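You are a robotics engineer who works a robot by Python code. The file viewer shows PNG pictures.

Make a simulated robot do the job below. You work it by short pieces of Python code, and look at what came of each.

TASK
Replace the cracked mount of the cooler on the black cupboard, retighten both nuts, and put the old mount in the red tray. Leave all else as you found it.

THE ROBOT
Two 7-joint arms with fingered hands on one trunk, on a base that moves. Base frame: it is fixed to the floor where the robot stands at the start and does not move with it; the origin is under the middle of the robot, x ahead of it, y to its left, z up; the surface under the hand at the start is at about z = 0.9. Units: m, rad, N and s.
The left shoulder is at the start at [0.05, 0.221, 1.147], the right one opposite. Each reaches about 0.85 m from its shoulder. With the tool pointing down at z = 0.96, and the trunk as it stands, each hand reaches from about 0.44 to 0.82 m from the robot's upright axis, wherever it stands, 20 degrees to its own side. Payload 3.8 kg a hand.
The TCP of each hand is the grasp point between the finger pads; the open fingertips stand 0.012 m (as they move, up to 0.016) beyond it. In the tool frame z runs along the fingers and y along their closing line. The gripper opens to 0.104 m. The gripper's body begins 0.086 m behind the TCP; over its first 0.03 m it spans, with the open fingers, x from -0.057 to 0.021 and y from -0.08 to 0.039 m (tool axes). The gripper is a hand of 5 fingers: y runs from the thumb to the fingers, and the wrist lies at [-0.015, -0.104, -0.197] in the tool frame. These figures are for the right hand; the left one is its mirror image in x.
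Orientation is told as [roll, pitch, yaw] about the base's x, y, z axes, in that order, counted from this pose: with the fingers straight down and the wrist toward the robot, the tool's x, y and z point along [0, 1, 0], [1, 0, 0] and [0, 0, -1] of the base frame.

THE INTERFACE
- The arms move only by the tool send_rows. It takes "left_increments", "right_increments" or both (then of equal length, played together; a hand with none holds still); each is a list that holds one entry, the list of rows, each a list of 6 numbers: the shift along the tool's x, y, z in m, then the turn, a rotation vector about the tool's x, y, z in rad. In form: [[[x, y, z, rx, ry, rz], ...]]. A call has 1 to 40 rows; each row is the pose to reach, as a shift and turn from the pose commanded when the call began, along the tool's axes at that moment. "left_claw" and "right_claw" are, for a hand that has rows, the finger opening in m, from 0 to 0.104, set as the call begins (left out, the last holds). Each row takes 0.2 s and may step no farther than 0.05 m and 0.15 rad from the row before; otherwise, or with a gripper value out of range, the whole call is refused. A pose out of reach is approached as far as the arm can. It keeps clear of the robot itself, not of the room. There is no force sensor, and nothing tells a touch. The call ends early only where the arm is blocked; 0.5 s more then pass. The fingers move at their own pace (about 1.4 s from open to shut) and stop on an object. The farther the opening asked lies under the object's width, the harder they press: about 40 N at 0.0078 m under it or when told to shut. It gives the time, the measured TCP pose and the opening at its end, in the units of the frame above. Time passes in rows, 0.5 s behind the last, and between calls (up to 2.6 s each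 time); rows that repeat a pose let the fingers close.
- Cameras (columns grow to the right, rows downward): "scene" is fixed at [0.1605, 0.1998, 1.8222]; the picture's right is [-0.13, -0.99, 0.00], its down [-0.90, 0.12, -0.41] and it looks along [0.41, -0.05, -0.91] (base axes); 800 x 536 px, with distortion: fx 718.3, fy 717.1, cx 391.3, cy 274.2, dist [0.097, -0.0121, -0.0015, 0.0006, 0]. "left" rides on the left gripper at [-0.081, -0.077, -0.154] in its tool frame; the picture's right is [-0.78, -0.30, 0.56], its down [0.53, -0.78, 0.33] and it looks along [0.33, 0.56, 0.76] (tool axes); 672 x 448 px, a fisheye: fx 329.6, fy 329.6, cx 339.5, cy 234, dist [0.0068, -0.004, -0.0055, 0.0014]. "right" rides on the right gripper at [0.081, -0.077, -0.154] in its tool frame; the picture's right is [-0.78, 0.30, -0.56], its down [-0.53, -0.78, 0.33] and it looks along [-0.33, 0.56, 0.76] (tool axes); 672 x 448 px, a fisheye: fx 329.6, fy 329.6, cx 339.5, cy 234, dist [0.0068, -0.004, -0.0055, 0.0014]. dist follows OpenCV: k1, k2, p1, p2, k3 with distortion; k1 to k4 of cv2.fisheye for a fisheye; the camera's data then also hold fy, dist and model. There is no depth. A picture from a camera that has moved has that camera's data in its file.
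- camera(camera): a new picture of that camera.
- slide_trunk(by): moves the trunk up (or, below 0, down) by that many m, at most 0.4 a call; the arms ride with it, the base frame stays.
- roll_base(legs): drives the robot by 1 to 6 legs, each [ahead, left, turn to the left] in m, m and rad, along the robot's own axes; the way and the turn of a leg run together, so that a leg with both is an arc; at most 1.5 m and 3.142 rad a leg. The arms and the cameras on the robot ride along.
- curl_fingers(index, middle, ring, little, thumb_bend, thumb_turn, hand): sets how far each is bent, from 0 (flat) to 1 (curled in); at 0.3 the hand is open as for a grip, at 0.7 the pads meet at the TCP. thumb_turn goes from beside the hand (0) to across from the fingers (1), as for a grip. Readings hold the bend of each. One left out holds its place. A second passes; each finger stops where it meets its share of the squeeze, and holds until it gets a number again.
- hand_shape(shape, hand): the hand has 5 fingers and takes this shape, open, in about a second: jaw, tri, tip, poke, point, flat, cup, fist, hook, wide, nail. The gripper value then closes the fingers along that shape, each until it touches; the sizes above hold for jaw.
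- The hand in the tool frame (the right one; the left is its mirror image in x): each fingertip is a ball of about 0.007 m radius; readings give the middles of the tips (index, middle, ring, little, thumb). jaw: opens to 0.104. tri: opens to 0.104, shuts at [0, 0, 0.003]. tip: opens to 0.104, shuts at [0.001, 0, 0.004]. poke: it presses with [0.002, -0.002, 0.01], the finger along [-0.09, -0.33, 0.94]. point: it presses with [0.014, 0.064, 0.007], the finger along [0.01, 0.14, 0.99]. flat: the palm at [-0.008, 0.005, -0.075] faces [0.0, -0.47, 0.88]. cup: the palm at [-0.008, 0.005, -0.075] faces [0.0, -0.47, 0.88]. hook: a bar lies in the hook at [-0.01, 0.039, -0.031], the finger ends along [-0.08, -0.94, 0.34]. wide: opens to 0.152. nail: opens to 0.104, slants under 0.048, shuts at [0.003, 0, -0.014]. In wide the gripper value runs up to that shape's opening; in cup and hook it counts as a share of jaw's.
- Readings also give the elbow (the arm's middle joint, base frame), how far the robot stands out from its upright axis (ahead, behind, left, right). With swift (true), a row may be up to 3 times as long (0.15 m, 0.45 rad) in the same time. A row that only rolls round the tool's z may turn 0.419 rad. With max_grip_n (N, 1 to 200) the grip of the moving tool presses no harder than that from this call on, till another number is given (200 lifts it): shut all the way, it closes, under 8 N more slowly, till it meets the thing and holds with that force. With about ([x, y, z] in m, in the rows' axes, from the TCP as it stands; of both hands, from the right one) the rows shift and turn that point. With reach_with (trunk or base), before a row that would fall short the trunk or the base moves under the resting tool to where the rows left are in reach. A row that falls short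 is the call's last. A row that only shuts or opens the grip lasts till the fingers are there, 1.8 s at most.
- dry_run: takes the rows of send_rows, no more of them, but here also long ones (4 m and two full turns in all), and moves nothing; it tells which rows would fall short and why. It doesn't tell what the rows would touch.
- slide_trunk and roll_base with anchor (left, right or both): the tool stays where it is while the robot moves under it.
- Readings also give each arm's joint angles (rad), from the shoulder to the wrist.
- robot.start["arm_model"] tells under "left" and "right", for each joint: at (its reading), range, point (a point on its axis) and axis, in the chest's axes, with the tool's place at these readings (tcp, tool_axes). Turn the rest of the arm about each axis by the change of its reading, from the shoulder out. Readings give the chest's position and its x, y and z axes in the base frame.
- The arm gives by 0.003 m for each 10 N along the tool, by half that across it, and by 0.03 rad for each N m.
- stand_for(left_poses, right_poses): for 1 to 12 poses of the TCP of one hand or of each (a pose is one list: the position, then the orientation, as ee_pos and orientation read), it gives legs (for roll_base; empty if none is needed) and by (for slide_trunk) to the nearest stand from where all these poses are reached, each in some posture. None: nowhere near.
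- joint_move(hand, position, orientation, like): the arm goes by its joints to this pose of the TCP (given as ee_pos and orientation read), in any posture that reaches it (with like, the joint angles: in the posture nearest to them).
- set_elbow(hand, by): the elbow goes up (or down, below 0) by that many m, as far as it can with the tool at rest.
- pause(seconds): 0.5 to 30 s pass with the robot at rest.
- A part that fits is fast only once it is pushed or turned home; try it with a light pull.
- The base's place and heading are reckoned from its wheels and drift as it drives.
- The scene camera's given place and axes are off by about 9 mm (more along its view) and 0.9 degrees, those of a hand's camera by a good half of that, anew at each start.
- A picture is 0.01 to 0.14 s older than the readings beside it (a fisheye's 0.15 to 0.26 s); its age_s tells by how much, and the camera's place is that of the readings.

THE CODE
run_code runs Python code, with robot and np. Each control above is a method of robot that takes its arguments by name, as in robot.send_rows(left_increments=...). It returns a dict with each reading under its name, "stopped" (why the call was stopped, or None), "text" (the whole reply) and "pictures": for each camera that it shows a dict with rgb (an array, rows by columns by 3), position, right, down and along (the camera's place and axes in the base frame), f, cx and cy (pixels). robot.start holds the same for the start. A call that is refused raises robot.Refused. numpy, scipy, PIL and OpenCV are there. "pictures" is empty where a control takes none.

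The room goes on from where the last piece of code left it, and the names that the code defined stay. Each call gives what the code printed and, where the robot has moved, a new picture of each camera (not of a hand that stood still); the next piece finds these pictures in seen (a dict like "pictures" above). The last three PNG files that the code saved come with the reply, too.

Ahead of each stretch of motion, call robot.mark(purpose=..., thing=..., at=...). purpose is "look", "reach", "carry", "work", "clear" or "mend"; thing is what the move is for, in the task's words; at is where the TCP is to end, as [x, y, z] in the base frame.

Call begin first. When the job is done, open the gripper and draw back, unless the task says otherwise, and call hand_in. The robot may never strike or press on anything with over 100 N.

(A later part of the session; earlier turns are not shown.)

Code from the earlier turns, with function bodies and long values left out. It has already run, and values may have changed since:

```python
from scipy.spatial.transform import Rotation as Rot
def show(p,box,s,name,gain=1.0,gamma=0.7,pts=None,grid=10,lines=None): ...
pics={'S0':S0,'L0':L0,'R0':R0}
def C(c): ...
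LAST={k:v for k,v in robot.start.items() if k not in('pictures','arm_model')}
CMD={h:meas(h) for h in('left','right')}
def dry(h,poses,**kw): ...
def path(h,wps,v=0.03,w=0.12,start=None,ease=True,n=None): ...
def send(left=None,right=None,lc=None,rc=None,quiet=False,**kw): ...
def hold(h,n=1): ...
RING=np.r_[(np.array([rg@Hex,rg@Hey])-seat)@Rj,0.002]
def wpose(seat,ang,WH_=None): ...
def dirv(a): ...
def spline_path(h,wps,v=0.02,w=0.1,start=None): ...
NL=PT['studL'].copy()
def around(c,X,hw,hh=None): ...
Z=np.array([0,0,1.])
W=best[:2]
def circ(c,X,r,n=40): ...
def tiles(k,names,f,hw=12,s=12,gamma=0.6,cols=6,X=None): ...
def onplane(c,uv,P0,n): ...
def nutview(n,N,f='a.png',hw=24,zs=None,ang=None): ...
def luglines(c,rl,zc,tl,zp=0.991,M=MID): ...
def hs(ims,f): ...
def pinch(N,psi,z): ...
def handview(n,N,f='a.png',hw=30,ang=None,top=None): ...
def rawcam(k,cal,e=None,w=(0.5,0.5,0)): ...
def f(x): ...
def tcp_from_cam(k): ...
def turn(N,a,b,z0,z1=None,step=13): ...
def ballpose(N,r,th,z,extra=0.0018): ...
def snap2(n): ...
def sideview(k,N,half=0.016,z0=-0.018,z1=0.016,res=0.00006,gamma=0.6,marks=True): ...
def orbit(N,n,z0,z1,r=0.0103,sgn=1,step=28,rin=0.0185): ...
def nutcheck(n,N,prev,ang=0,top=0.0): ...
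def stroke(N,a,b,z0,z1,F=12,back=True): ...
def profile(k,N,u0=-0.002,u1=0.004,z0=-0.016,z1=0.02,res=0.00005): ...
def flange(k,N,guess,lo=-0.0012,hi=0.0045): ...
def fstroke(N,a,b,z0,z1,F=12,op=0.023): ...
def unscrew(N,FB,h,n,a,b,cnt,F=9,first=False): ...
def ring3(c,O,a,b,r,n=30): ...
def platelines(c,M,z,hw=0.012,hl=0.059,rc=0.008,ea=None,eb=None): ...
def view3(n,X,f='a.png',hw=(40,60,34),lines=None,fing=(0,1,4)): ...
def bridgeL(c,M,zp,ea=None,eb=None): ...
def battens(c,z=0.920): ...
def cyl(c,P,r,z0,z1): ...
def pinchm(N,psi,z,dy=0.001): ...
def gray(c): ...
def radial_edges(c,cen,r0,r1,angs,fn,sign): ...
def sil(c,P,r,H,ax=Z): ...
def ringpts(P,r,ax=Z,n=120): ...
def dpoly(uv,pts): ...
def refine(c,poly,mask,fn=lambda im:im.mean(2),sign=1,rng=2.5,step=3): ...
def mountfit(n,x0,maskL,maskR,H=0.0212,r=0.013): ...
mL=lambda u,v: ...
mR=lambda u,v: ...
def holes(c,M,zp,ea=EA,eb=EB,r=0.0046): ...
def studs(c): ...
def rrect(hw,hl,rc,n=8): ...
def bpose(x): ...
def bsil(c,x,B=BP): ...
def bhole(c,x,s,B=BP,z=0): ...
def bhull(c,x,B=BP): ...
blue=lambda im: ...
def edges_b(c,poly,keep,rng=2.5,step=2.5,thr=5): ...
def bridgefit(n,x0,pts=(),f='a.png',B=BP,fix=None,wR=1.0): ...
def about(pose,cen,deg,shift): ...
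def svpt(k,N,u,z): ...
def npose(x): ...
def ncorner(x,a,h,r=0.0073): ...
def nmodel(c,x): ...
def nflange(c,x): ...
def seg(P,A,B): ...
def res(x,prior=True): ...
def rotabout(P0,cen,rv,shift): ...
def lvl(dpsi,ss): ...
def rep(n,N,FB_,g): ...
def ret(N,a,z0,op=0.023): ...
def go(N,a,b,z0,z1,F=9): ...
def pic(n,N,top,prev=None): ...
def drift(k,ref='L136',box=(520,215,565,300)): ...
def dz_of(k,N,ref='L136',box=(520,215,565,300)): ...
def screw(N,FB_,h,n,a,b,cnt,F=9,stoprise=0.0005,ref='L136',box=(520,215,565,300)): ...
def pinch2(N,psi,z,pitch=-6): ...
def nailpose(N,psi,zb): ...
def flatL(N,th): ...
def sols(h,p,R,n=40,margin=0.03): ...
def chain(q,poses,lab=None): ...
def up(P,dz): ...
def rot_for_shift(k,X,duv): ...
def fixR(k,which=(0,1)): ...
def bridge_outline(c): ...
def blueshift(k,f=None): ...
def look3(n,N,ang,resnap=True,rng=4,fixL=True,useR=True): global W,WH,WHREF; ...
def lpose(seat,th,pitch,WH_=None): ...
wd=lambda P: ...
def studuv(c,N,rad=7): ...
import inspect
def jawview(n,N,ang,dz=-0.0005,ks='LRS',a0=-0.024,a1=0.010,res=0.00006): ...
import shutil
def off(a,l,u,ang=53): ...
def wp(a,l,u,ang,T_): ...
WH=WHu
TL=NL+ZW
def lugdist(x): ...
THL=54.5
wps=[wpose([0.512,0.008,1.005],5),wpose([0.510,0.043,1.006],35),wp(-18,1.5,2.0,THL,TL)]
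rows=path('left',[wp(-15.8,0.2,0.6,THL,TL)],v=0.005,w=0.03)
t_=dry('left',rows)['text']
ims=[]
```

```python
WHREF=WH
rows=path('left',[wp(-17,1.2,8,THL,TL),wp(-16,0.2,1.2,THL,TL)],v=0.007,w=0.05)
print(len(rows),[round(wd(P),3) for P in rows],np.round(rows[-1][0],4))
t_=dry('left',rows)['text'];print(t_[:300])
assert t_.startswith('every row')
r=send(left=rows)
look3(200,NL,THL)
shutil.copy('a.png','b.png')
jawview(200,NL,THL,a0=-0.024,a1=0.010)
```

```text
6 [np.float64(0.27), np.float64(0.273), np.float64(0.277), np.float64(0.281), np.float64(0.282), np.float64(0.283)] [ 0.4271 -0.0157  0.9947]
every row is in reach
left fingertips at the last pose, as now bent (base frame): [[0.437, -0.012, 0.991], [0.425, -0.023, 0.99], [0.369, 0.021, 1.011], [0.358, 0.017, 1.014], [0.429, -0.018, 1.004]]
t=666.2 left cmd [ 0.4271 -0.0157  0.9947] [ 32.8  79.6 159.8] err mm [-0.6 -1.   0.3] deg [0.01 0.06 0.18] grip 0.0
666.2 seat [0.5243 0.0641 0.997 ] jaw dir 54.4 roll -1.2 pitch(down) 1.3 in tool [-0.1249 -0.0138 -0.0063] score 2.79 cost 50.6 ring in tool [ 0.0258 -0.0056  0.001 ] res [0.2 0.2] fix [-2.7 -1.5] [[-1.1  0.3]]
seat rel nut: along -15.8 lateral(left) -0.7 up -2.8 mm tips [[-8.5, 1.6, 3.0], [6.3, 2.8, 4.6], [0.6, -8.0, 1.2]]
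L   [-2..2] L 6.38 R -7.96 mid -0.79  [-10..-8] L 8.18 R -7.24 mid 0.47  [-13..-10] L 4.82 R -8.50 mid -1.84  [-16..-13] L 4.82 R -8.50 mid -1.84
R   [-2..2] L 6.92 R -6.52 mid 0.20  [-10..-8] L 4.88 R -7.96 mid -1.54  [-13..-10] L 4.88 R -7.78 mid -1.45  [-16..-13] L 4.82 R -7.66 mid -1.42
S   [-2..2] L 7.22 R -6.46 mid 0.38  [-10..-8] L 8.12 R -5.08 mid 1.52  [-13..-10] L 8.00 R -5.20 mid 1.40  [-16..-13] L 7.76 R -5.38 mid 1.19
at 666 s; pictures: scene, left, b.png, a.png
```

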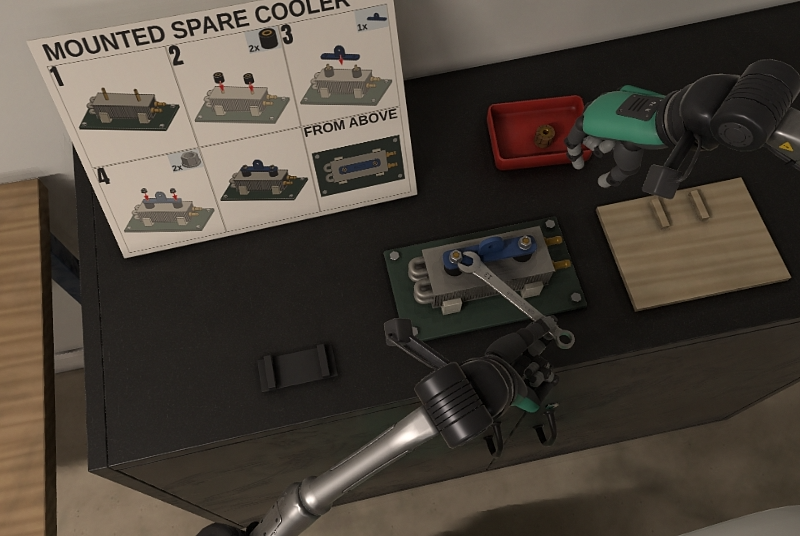

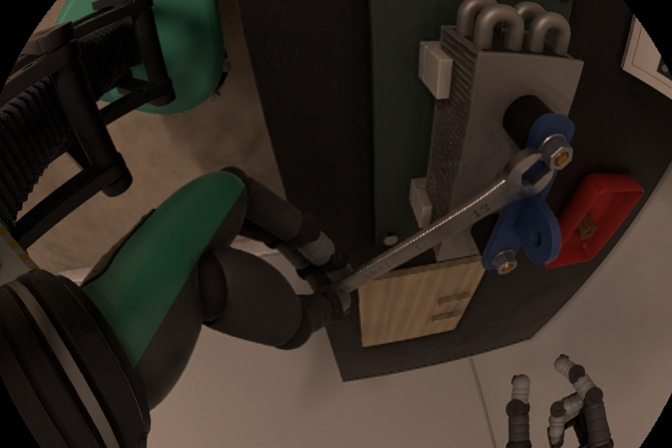

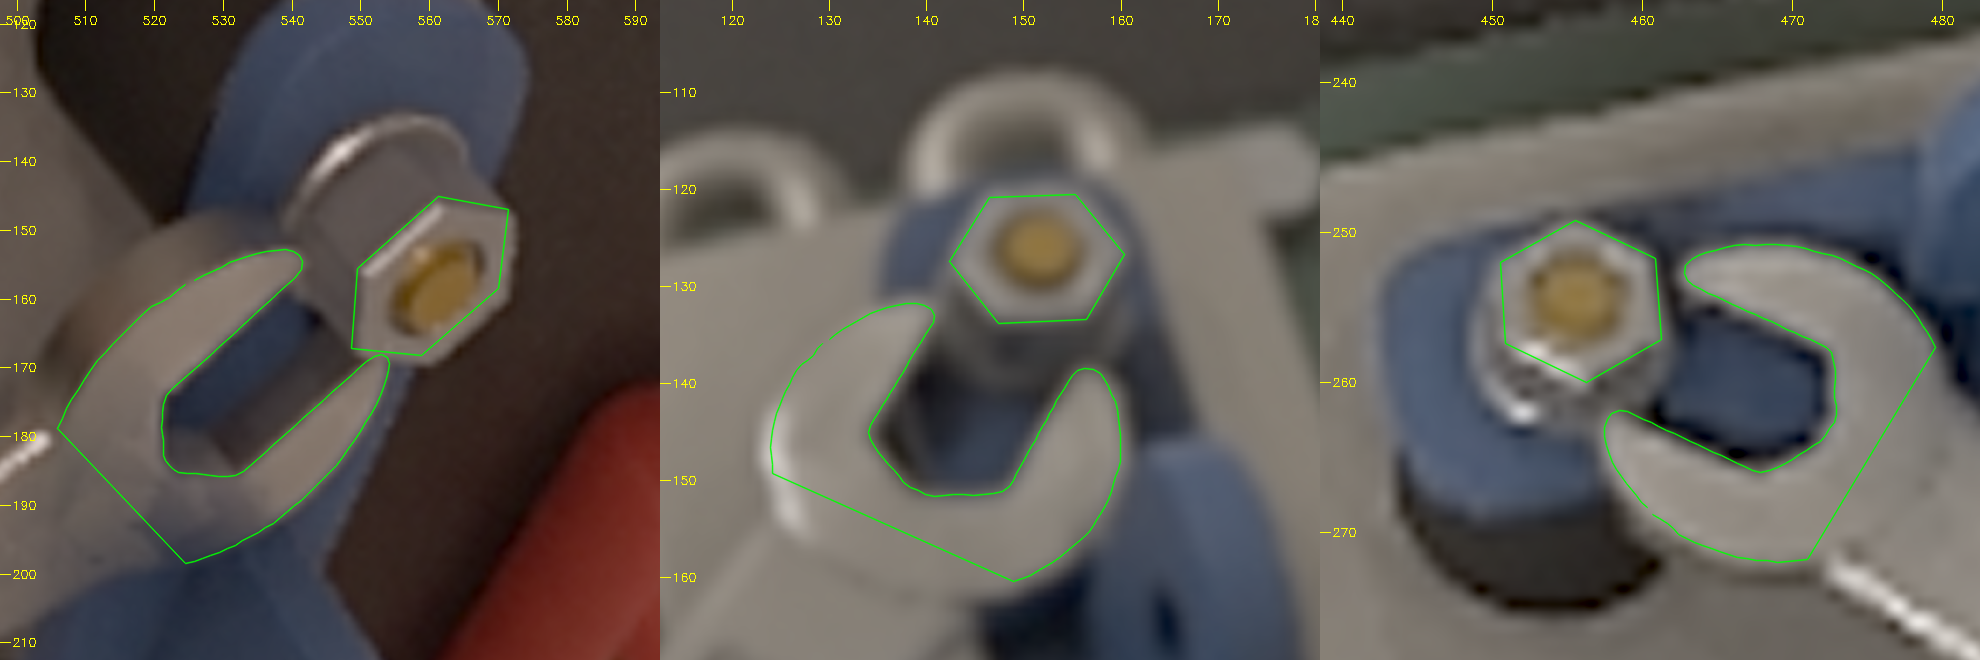

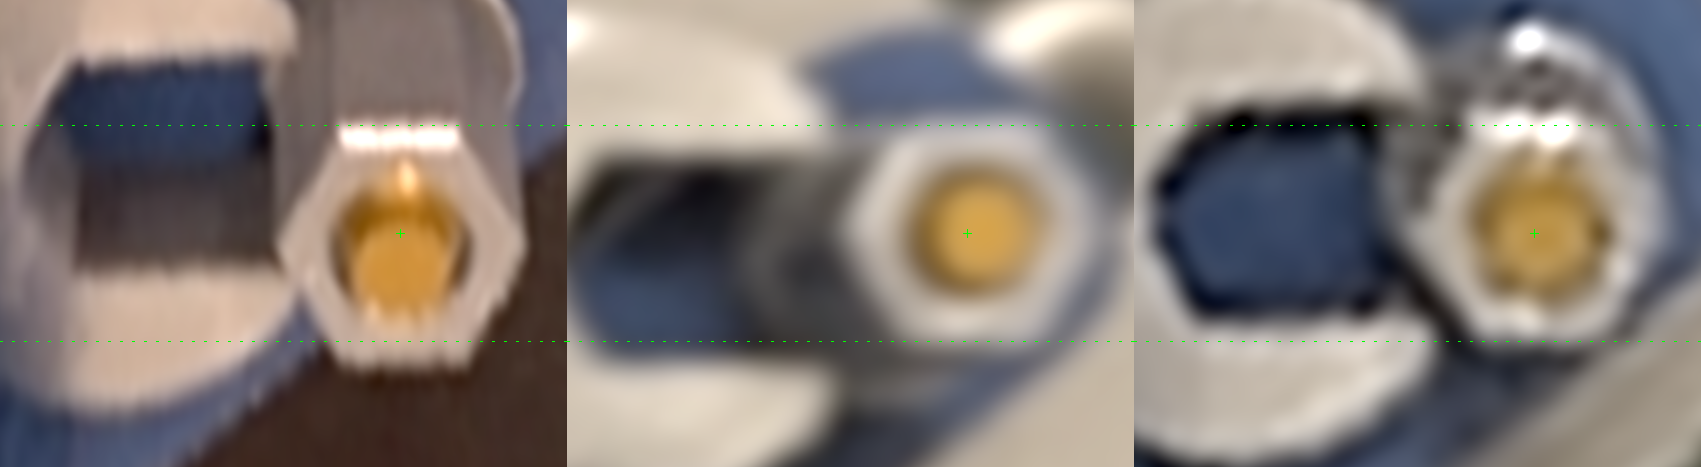

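```python
WHREF=WH
p0,R0_=CMD['left']
rows=[off(0,0.2,2.5,THL),off(0.4,0.75,4.6,THL)]
r=send(left=rows)
look3(201,NL,THL)
shutil.copy('a.png','b.png')
jawview(201,NL,THL,a0=-0.024,a1=0.010)
```

```text
t=667.0 left cmd [ 0.4267 -0.015   0.9993] [ 32.8  79.6 159.8] err mm [-0.4  1.1 -1.2] deg [ 0.03 -0.01  0.12] grip 0.0
667.0 seat [0.5233 0.0633 0.9971] jaw dir 54.7 roll -1.7 pitch(down) 2.3 in tool [-0.1239 -0.0093 -0.0047] score 2.83 cost 84.1 ring in tool [ 0.027  -0.0039  0.0029] res [-1.6 -0.2] fix [-0.3 -0.4] [[-1.3  0. ]]
seat rel nut: along -17.1 lateral(left) -0.3 up -2.7 mm tips [[-7.1, 1.7, 4.5], [7.2, 2.3, 4.0], [0.6, -8.0, 1.2]]
L   [-2..2] L 6.62 R -7.72 mid -0.55  [-10..-8] L 7.76 R -5.56 mid 1.10  [-13..-10] L 4.94 R -7.78 mid -1.42  [-16..-13] L 4.82 R -8.50 mid -1.84
R   [-2..2] L 6.98 R -6.46 mid 0.26  [-10..-8] L 4.82 R -7.66 mid -1.42  [-13..-10] L 5.12 R -7.36 mid -1.12  [-16..-13] L 5.06 R -7.12 mid -1.03
S   [-2..2] L 7.22 R -6.46 mid 0.38  [-10..-8] L 8.12 R -5.20 mid 1.46  [-13..-10] L 7.94 R -5.38 mid 1.28  [-16..-13] L 7.64 R -5.38 mid 1.13
at 667 s; pictures: scene, left, b.png, a.png
```

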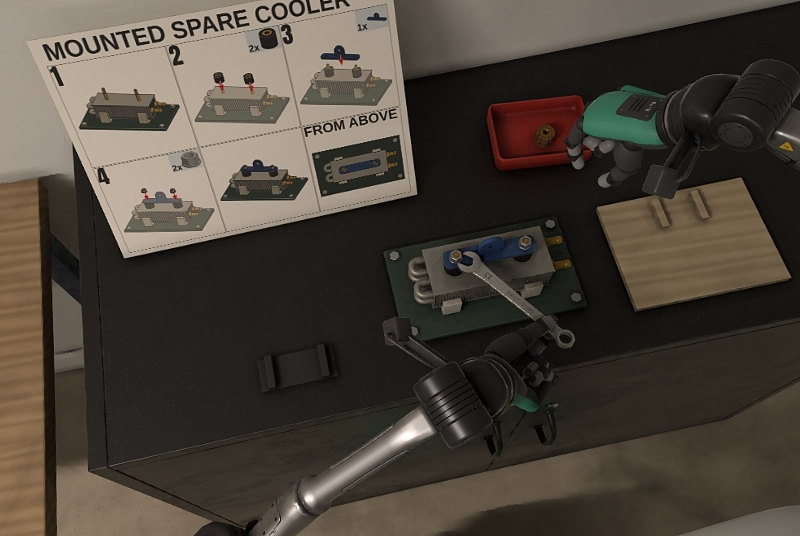

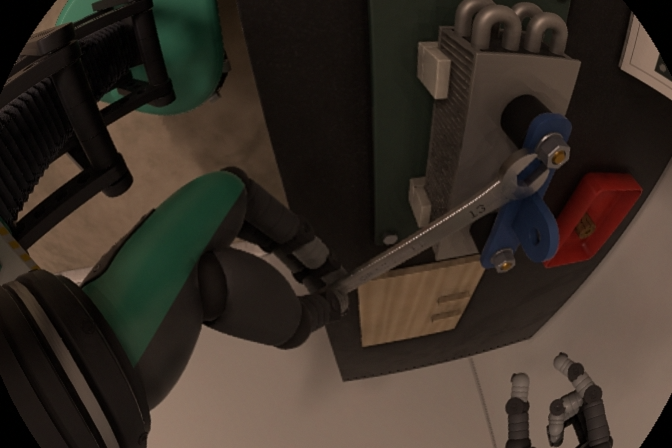

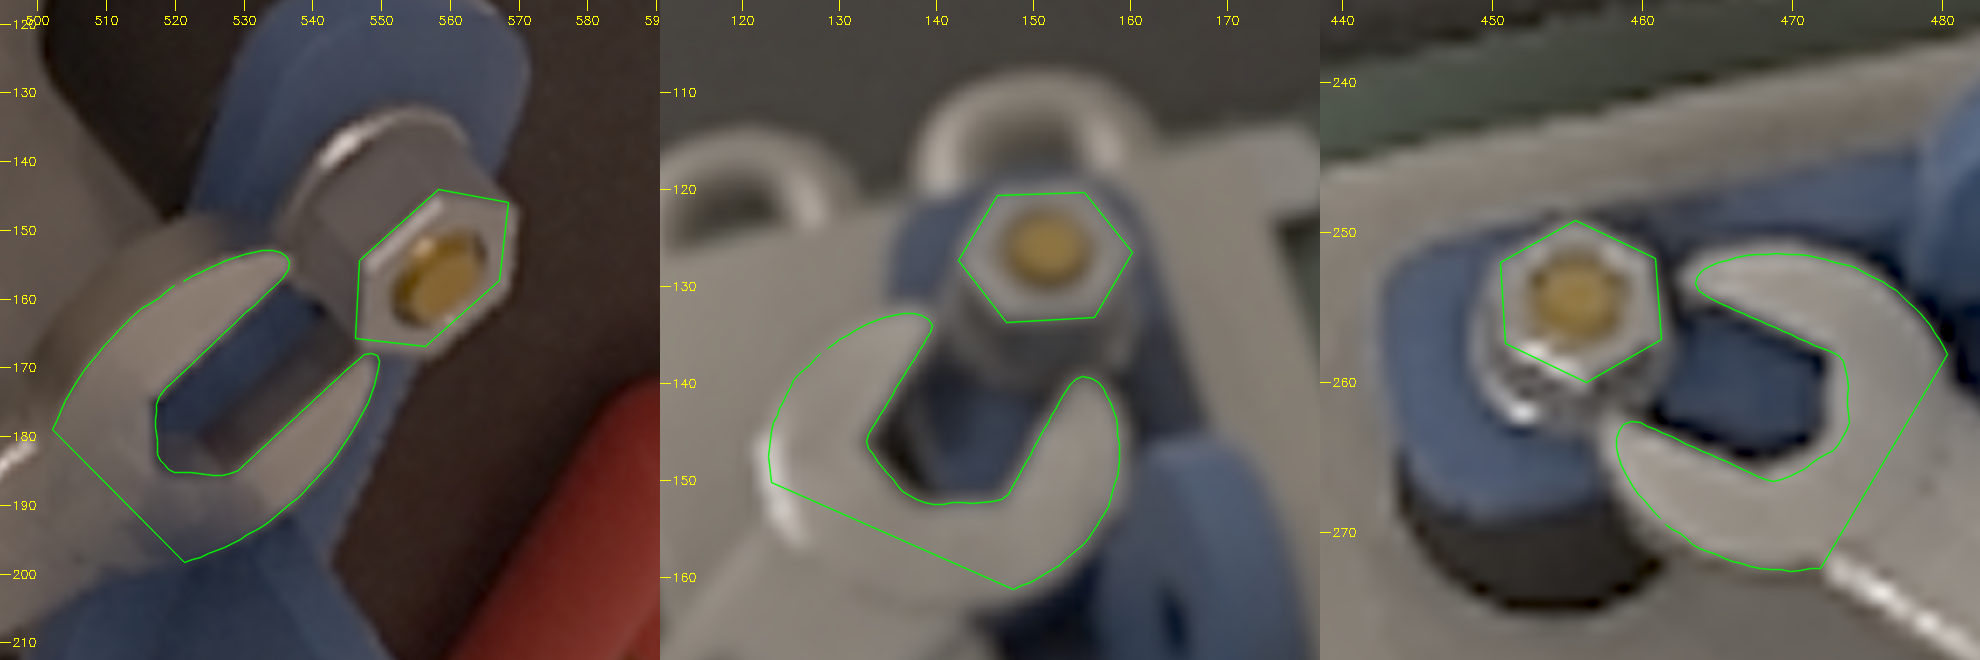

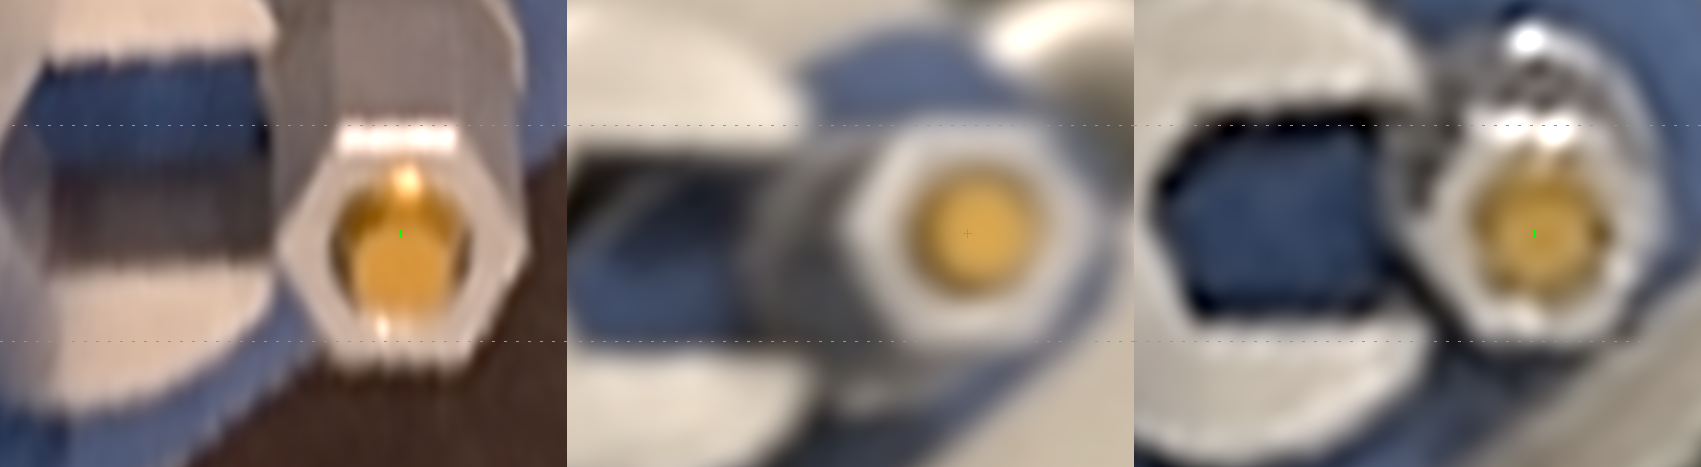

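```python
import linecache,re
ks=sorted([k for k in linecache.cache if re.match(r'code\d+$',k)],key=lambda k:int(k[4:]))
print(len(ks))
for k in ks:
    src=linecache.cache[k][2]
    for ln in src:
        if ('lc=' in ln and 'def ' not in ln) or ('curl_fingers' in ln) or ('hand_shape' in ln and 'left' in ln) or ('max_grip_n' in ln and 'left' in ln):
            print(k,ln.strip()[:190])
```

```text
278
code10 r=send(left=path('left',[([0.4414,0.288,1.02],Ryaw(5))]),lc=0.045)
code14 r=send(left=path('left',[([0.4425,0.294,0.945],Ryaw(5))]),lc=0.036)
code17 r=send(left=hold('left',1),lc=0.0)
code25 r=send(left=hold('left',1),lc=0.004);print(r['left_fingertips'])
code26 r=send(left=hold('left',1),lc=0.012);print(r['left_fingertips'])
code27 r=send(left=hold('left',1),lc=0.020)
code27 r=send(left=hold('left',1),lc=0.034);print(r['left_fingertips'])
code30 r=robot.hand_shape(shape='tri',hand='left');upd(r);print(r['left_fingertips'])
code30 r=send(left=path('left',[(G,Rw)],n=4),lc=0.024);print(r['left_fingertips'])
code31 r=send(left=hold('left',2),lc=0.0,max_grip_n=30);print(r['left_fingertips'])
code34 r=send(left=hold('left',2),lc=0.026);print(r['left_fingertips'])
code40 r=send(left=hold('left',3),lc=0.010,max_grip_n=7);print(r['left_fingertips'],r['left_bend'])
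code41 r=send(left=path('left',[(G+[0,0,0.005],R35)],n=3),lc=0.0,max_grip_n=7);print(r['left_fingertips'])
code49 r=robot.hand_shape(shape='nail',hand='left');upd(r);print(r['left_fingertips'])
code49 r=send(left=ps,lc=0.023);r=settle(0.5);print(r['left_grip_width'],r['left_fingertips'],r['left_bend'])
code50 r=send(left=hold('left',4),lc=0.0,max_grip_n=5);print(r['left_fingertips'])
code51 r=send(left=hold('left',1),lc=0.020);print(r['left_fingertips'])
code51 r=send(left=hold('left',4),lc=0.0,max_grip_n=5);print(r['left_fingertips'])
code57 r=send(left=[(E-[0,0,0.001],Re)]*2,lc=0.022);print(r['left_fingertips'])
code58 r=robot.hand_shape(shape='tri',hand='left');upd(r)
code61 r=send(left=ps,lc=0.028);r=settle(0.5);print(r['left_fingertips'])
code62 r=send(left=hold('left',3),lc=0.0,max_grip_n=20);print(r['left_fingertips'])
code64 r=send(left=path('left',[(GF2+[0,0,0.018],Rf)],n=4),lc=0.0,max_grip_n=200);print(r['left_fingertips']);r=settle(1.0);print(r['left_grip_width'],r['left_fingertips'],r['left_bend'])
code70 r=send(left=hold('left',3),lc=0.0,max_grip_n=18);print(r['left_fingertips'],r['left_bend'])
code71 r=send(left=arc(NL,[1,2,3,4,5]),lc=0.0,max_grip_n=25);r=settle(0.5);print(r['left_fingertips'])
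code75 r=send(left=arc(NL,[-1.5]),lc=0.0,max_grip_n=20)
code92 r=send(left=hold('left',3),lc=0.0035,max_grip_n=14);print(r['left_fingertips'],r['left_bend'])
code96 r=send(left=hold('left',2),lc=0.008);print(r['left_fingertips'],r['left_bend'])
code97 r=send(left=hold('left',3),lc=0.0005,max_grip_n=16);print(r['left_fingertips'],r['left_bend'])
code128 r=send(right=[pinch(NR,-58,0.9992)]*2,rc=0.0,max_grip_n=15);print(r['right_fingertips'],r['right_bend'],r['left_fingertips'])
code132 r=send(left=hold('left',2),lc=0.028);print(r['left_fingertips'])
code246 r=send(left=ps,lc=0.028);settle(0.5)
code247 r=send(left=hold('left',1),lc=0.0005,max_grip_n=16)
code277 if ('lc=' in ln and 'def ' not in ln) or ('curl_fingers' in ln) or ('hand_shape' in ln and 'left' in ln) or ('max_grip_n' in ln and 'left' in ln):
at 667 s; pictures: none, as the robot has not moved
```

```python
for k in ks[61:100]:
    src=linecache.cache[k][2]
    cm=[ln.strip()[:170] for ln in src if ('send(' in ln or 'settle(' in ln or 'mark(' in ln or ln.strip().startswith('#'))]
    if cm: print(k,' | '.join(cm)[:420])
print()
import re
L=[k for k in pics if re.match(r'L\d+$',k) and 'tips' in pics[k]]
for k in sorted(L,key=lambda k:int(k[1:])):
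    p=pics[k];tp=p['tips'][[0,1,4]]*1e3
    if abs(tp[0,1]-tp[2,1])<20 and abs(p['cmd'][1][2,1])>0.9: print(k,np.round(p['cmd'][0],3),np.round(tp,1).tolist(),'bal %.1f'%(2*tp[2,0]-tp[0,0]-tp[1,0]))
```

```text
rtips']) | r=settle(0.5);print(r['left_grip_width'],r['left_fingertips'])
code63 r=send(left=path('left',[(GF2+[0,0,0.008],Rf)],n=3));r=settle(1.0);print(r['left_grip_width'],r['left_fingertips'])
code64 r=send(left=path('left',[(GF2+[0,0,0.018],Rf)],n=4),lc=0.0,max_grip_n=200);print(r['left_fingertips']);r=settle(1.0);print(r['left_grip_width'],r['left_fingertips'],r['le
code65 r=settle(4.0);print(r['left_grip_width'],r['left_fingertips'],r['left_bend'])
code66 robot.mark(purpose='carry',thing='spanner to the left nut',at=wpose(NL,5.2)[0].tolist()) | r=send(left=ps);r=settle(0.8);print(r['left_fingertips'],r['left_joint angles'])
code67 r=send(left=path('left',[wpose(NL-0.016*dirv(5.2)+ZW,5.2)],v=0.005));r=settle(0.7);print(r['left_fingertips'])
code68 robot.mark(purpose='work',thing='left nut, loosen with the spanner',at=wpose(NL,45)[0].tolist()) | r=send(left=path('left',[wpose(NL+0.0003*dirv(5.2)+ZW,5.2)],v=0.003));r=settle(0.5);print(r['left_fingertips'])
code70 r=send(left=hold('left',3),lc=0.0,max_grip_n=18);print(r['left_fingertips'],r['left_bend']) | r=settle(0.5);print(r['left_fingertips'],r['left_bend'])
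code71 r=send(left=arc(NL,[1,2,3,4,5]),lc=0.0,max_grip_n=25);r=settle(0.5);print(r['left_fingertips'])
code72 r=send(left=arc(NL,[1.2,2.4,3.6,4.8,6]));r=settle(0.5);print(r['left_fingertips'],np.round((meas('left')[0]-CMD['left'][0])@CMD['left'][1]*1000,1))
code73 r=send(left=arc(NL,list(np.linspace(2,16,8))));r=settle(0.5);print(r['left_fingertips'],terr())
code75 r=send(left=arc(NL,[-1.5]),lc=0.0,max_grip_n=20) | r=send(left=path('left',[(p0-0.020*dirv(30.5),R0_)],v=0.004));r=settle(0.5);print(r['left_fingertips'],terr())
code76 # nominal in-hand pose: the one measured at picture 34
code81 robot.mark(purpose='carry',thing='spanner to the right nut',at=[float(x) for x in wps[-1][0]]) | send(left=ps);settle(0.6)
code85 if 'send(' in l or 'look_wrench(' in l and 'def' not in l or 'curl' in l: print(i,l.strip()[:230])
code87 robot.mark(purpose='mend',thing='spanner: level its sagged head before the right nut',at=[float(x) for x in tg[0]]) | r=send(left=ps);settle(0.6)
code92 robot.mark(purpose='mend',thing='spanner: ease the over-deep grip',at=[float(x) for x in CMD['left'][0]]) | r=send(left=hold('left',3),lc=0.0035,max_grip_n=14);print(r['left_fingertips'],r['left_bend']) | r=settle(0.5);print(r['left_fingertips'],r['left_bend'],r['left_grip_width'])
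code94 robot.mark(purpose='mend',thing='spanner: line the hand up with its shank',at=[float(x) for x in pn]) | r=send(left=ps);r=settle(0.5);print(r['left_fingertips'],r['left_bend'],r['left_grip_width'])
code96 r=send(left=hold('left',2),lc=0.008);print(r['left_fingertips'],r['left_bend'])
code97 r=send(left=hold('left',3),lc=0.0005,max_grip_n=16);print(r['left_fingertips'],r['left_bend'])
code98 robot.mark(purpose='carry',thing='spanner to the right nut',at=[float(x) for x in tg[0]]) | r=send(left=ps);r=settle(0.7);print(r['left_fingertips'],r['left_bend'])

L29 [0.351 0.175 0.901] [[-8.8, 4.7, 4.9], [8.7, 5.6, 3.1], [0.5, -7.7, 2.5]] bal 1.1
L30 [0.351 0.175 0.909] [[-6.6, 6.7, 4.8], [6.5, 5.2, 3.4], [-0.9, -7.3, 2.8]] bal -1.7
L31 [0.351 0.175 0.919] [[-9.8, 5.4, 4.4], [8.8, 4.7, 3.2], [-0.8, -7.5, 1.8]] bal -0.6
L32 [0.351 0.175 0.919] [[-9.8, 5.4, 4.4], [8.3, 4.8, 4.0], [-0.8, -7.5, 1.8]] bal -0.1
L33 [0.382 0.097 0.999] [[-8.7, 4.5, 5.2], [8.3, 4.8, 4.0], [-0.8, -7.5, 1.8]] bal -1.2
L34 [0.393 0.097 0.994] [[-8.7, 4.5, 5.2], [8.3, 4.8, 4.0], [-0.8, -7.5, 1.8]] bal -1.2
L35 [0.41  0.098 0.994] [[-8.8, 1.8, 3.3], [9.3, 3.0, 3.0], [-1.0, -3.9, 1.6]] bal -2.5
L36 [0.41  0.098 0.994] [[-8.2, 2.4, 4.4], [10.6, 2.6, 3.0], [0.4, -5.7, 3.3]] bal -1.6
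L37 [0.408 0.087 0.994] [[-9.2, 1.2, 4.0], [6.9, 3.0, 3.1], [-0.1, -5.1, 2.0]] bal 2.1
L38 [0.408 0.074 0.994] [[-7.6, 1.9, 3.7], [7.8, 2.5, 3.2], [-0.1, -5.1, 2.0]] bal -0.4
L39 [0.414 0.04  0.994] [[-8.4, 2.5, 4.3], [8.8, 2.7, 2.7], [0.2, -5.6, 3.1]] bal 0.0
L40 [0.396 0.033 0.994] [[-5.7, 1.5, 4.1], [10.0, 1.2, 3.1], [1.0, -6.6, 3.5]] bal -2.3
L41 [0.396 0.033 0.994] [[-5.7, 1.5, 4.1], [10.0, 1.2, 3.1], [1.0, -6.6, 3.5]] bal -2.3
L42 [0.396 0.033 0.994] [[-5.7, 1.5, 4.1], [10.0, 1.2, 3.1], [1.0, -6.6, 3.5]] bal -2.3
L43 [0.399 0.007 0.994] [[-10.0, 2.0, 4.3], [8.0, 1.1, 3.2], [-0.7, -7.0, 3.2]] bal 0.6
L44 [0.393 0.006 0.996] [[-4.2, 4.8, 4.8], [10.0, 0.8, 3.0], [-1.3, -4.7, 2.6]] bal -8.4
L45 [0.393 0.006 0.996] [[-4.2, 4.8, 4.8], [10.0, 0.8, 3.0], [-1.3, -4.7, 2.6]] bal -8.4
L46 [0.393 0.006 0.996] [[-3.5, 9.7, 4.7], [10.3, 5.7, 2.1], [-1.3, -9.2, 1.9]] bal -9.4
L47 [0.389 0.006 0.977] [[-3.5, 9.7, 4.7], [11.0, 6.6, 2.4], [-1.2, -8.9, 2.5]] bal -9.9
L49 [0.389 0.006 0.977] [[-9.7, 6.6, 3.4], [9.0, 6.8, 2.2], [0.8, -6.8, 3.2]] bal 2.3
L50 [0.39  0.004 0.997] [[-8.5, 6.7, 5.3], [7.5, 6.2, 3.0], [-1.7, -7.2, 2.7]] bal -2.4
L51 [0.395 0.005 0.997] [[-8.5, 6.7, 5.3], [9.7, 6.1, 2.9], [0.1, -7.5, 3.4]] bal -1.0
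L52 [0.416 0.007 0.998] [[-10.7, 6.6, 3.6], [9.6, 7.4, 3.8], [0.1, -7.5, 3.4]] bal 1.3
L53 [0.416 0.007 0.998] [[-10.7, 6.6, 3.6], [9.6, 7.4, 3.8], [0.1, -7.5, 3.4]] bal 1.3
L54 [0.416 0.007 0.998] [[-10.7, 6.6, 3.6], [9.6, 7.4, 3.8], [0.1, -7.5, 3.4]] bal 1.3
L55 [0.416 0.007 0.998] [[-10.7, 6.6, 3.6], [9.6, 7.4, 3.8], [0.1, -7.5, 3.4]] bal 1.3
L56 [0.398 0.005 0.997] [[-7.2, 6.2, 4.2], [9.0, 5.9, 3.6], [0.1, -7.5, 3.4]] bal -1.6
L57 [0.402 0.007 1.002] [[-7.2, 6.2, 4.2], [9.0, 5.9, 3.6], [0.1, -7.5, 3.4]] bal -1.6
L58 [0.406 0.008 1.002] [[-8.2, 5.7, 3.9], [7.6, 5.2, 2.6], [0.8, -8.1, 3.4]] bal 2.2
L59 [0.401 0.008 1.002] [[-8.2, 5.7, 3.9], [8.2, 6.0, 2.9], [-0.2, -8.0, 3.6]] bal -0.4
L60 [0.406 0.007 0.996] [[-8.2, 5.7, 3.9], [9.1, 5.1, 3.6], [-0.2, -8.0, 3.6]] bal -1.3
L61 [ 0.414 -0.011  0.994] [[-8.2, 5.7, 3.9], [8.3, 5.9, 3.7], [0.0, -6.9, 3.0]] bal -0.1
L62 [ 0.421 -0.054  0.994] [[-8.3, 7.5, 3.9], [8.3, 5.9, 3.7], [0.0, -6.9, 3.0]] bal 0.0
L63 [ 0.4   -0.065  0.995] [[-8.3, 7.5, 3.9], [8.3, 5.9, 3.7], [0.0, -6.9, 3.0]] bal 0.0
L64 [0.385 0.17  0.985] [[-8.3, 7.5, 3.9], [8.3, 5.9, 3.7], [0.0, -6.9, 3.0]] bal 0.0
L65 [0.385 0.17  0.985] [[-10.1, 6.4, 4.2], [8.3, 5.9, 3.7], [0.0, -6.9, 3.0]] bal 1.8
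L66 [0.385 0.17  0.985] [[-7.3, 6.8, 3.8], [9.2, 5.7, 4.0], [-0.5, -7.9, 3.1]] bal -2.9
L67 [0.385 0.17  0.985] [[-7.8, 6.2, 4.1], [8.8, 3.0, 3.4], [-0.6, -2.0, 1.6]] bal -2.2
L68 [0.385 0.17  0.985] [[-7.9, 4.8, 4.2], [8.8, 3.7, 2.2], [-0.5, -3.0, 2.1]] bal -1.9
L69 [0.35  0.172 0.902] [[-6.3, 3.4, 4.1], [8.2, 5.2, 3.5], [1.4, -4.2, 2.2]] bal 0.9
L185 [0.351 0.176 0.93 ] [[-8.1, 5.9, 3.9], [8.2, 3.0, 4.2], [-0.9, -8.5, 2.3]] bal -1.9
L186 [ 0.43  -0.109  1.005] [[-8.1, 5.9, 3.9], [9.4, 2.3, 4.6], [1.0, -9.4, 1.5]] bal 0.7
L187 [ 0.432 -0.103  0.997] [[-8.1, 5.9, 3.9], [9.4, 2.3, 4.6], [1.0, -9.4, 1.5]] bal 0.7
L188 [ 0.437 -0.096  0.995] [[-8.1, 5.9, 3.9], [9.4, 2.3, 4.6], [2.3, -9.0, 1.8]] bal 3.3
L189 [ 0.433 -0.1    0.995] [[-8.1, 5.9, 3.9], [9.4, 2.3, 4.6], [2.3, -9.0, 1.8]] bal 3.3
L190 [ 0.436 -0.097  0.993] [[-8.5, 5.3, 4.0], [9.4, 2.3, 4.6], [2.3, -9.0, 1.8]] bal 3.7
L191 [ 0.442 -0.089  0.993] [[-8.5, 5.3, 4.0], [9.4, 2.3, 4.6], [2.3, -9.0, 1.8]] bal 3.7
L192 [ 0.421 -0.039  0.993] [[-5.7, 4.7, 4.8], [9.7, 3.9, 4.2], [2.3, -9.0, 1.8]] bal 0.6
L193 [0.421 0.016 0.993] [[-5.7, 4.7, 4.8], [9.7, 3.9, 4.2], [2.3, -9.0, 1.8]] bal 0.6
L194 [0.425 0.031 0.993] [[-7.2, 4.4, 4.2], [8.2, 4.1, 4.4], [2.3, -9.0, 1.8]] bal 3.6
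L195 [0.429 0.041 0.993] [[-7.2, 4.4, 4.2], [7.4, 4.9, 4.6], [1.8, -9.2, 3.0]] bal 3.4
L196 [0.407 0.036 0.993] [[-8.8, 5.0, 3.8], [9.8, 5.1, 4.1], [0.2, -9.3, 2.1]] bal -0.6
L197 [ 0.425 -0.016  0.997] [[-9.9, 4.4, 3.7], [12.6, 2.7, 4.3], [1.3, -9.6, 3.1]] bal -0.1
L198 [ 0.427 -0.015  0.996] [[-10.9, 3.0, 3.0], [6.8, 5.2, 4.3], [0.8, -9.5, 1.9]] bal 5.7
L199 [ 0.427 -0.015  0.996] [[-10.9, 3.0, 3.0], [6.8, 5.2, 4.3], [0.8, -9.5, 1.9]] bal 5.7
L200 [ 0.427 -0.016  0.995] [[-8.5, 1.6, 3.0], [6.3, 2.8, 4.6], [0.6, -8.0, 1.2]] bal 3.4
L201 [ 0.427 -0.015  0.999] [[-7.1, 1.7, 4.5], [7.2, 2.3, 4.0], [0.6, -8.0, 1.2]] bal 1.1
at 667 s; pictures: none, as the robot has not moved
```

```python
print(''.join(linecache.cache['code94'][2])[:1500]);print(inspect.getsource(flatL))
p0,R0_=CMD['left'];print(np.round(R0_,3));print(np.round(WH[1],3))
ring=W[0]+W[1]@RING;sh=W[0]-ring;print(np.round(ring,4),np.degrees(np.arctan2(sh[1],sh[0])),np.degrees(np.arctan2(-R0_[1,0],-R0_[0,0])))
for n in (49,50,63,185,187,196,201):
    p=pics[f'L{n}'];print(n,np.round(p['cmd'][1][2],3))
ims=[]
for n in (47,49,63,196,201):
    c=pics[f'L{n}'];ims.append(show(c,(280,225,380,335),3.9,None,gamma=0.5))
hs(ims,'a.png')
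ims=[]
for n in (187,196,201):
    c=C(f'S{n}');ims.append(show(c,around(c,pics[f'L{n}']['cmd'][0],26,26),11,None,gamma=0.55)[:560,:560])
hs(ims,'b.png')
```

```text
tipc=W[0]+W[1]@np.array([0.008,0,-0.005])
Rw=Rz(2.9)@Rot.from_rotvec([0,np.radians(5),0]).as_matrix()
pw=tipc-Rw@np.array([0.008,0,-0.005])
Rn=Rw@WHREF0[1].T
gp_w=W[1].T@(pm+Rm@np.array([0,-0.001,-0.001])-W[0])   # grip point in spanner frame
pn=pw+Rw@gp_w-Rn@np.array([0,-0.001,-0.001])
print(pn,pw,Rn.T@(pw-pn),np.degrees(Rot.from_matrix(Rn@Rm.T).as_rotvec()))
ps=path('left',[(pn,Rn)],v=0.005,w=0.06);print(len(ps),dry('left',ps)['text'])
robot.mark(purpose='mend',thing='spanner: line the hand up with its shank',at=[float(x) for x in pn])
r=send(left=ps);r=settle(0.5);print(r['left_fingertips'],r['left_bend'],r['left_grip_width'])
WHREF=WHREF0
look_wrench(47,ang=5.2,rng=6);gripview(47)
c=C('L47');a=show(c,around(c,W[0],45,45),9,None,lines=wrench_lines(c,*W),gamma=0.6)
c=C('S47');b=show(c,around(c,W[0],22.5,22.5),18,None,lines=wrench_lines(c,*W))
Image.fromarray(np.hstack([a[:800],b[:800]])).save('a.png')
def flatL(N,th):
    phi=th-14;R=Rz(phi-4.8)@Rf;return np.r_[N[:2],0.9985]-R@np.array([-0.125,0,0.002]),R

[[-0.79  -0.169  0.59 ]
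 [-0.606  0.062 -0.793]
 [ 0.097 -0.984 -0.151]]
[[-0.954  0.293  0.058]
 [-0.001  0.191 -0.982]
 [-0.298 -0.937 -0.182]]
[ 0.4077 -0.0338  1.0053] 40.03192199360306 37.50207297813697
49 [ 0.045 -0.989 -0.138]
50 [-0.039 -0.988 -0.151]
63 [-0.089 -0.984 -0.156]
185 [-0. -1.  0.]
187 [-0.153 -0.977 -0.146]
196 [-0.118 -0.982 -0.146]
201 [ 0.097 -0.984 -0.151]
at 667 s; pictures: a.png, b.png
```

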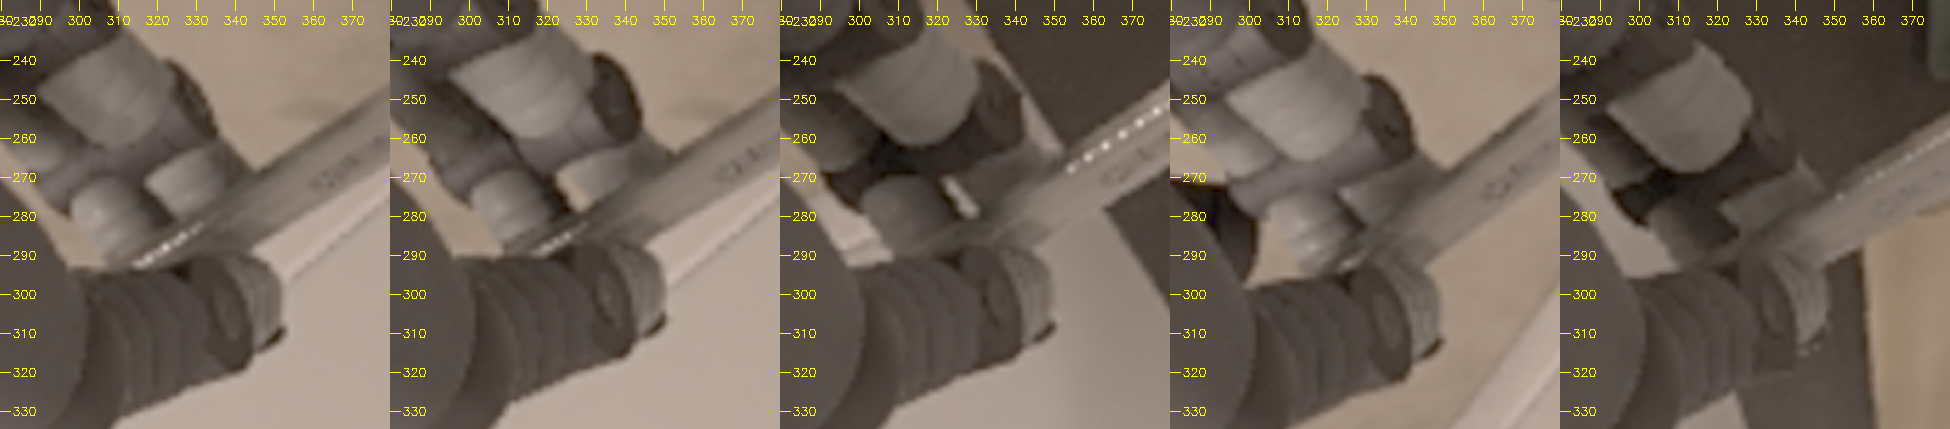

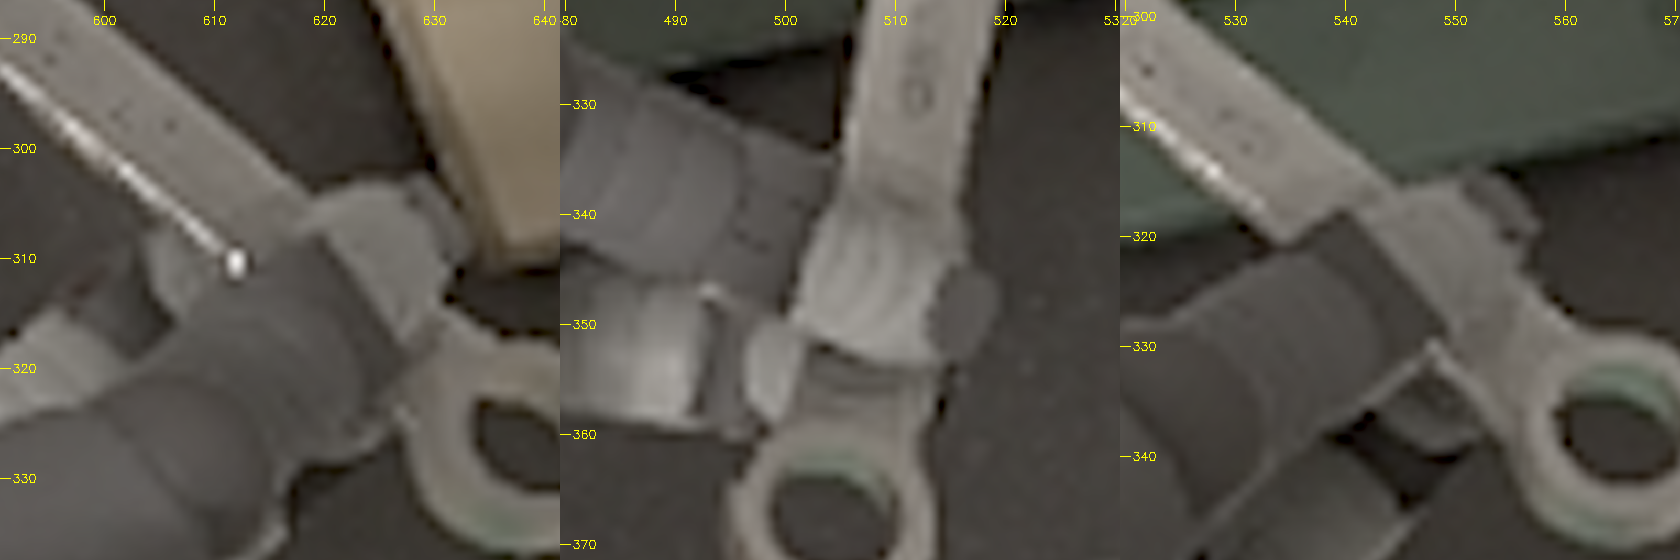

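```python
p0,R0_=CMD['left']
ax=np.cross(Z,R0_[:,0]);ax/=np.linalg.norm(ax)   # turning about ax lowers the tool's x
Rn=Rot.from_rotvec(ax*np.radians(8.5)).as_matrix()@R0_
pn=np.array([p0[0],p0[1],0.9962])+0.001*dirv(144.5)*0
print(np.round(Rn[2],3),wd((pn,Rn)))
rows=path('left',[(pn,Rn)],v=0.005,w=0.06)
t_=dry('left',rows)['text'];print(len(rows),t_[:30]);assert t_.startswith('every row')
robot.mark(purpose="mend",thing="spanner: renew the grip with its head resting on the bridge",at=[float(x) for x in pn])
r=send(left=rows);print(r['left_fingertips'])
r=send(left=hold('left',2),lc=0.008);print(r['left_fingertips'],r['left_bend'])
r=send(left=hold('left',3),lc=0.0005,max_grip_n=16);print(r['left_fingertips'],r['left_bend'])
pm,Rm=CMD['left'];WHREF=(Rm.T@(W[0]-pm),Rm.T@W[1])
look3(202,NL,THL)
shutil.copy('a.png','b.png')
jawview(202,NL,THL,a0=-0.024,a1=0.010)
```

```text
[-0.051 -0.987 -0.152] 0.27203972630565393
4 every row is in reach
left fin
t=668.1 left cmd [ 0.4267 -0.015   0.9962] [-18.5  80.8 109.2] err mm [0.4 0.6 0.3] deg [ 0.01 -0.01  0.1 ] grip 0.0
[[-0.0077, 0.0024, 0.0037], [0.0068, 0.0019, 0.004], [0.026, -0.0042, -0.0659], [0.0366, -0.0051, -0.0706], [-0.0013, -0.0069, 0.0027]]
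t=669.6 left cmd [ 0.4267 -0.015   0.9962] [-18.5  80.8 109.2] err mm [0.6 0.6 0. ] deg [-0.02  0.06  0.16] grip 0.0073
[[-0.008, 0.0114, 0.004], [0.0081, 0.012, 0.0037], [0.0252, -0.0074, -0.0591], [0.036, -0.0088, -0.0638], [0.0008, -0.012, 0.003]] [0.66, 0.66, 0.97, 0.98, 0.67, 1.0]
t=670.9 left cmd [ 0.4267 -0.015   0.9962] [-18.5  80.8 109.2] err mm [0.6 0.7 0. ] deg [-0.04  0.12  0.05] grip 0.0001
[[-0.0088, 0.0059, 0.005], [0.0098, 0.0066, 0.0029], [0.0258, -0.0073, -0.0605], [0.0358, -0.0071, -0.0667], [-0.0002, -0.0067, 0.0025]] [0.69, 0.7, 0.99, 1.0, 0.71, 1.0]
670.9 seat [0.5242 0.0648 0.9967] jaw dir 53.5 roll -0.9 pitch(down) 0.5 in tool [-0.1258  0.0064 -0.003 ] score 2.86 cost 44.6 ring in tool [ 0.0249 -0.0051 -0.0009] res [0.6 0.2] fix [-0.3  0.2] [[-1.1  0.2]]
seat rel nut: along -15.3 lateral(left) -0.2 up -3.1 mm tips [[-8.8, 5.9, 5.0], [9.8, 6.6, 2.9], [-0.2, -6.7, 2.5]]
L   [-2..2] L 6.44 R -7.84 mid -0.70  [-10..-8] L 7.04 R -7.18 mid -0.07  [-13..-10] L 5.00 R -8.20 mid -1.60  [-16..-13] L 4.82 R -8.50 mid -1.84
R   [-2..2] L 6.92 R -6.46 mid 0.23  [-10..-8] L 5.30 R -7.36 mid -1.03  [-13..-10] L 5.18 R -7.24 mid -1.03  [-16..-13] L 5.06 R -7.30 mid -1.12
S   [-2..2] L 7.16 R -6.46 mid 0.35  [-10..-8] L 8.12 R -5.08 mid 1.52  [-13..-10] L 8.00 R -4.90 mid 1.55  [-16..-13] L 7.88 R -4.96 mid 1.46
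at 671 s; pictures: scene, left, b.png, a.png
```

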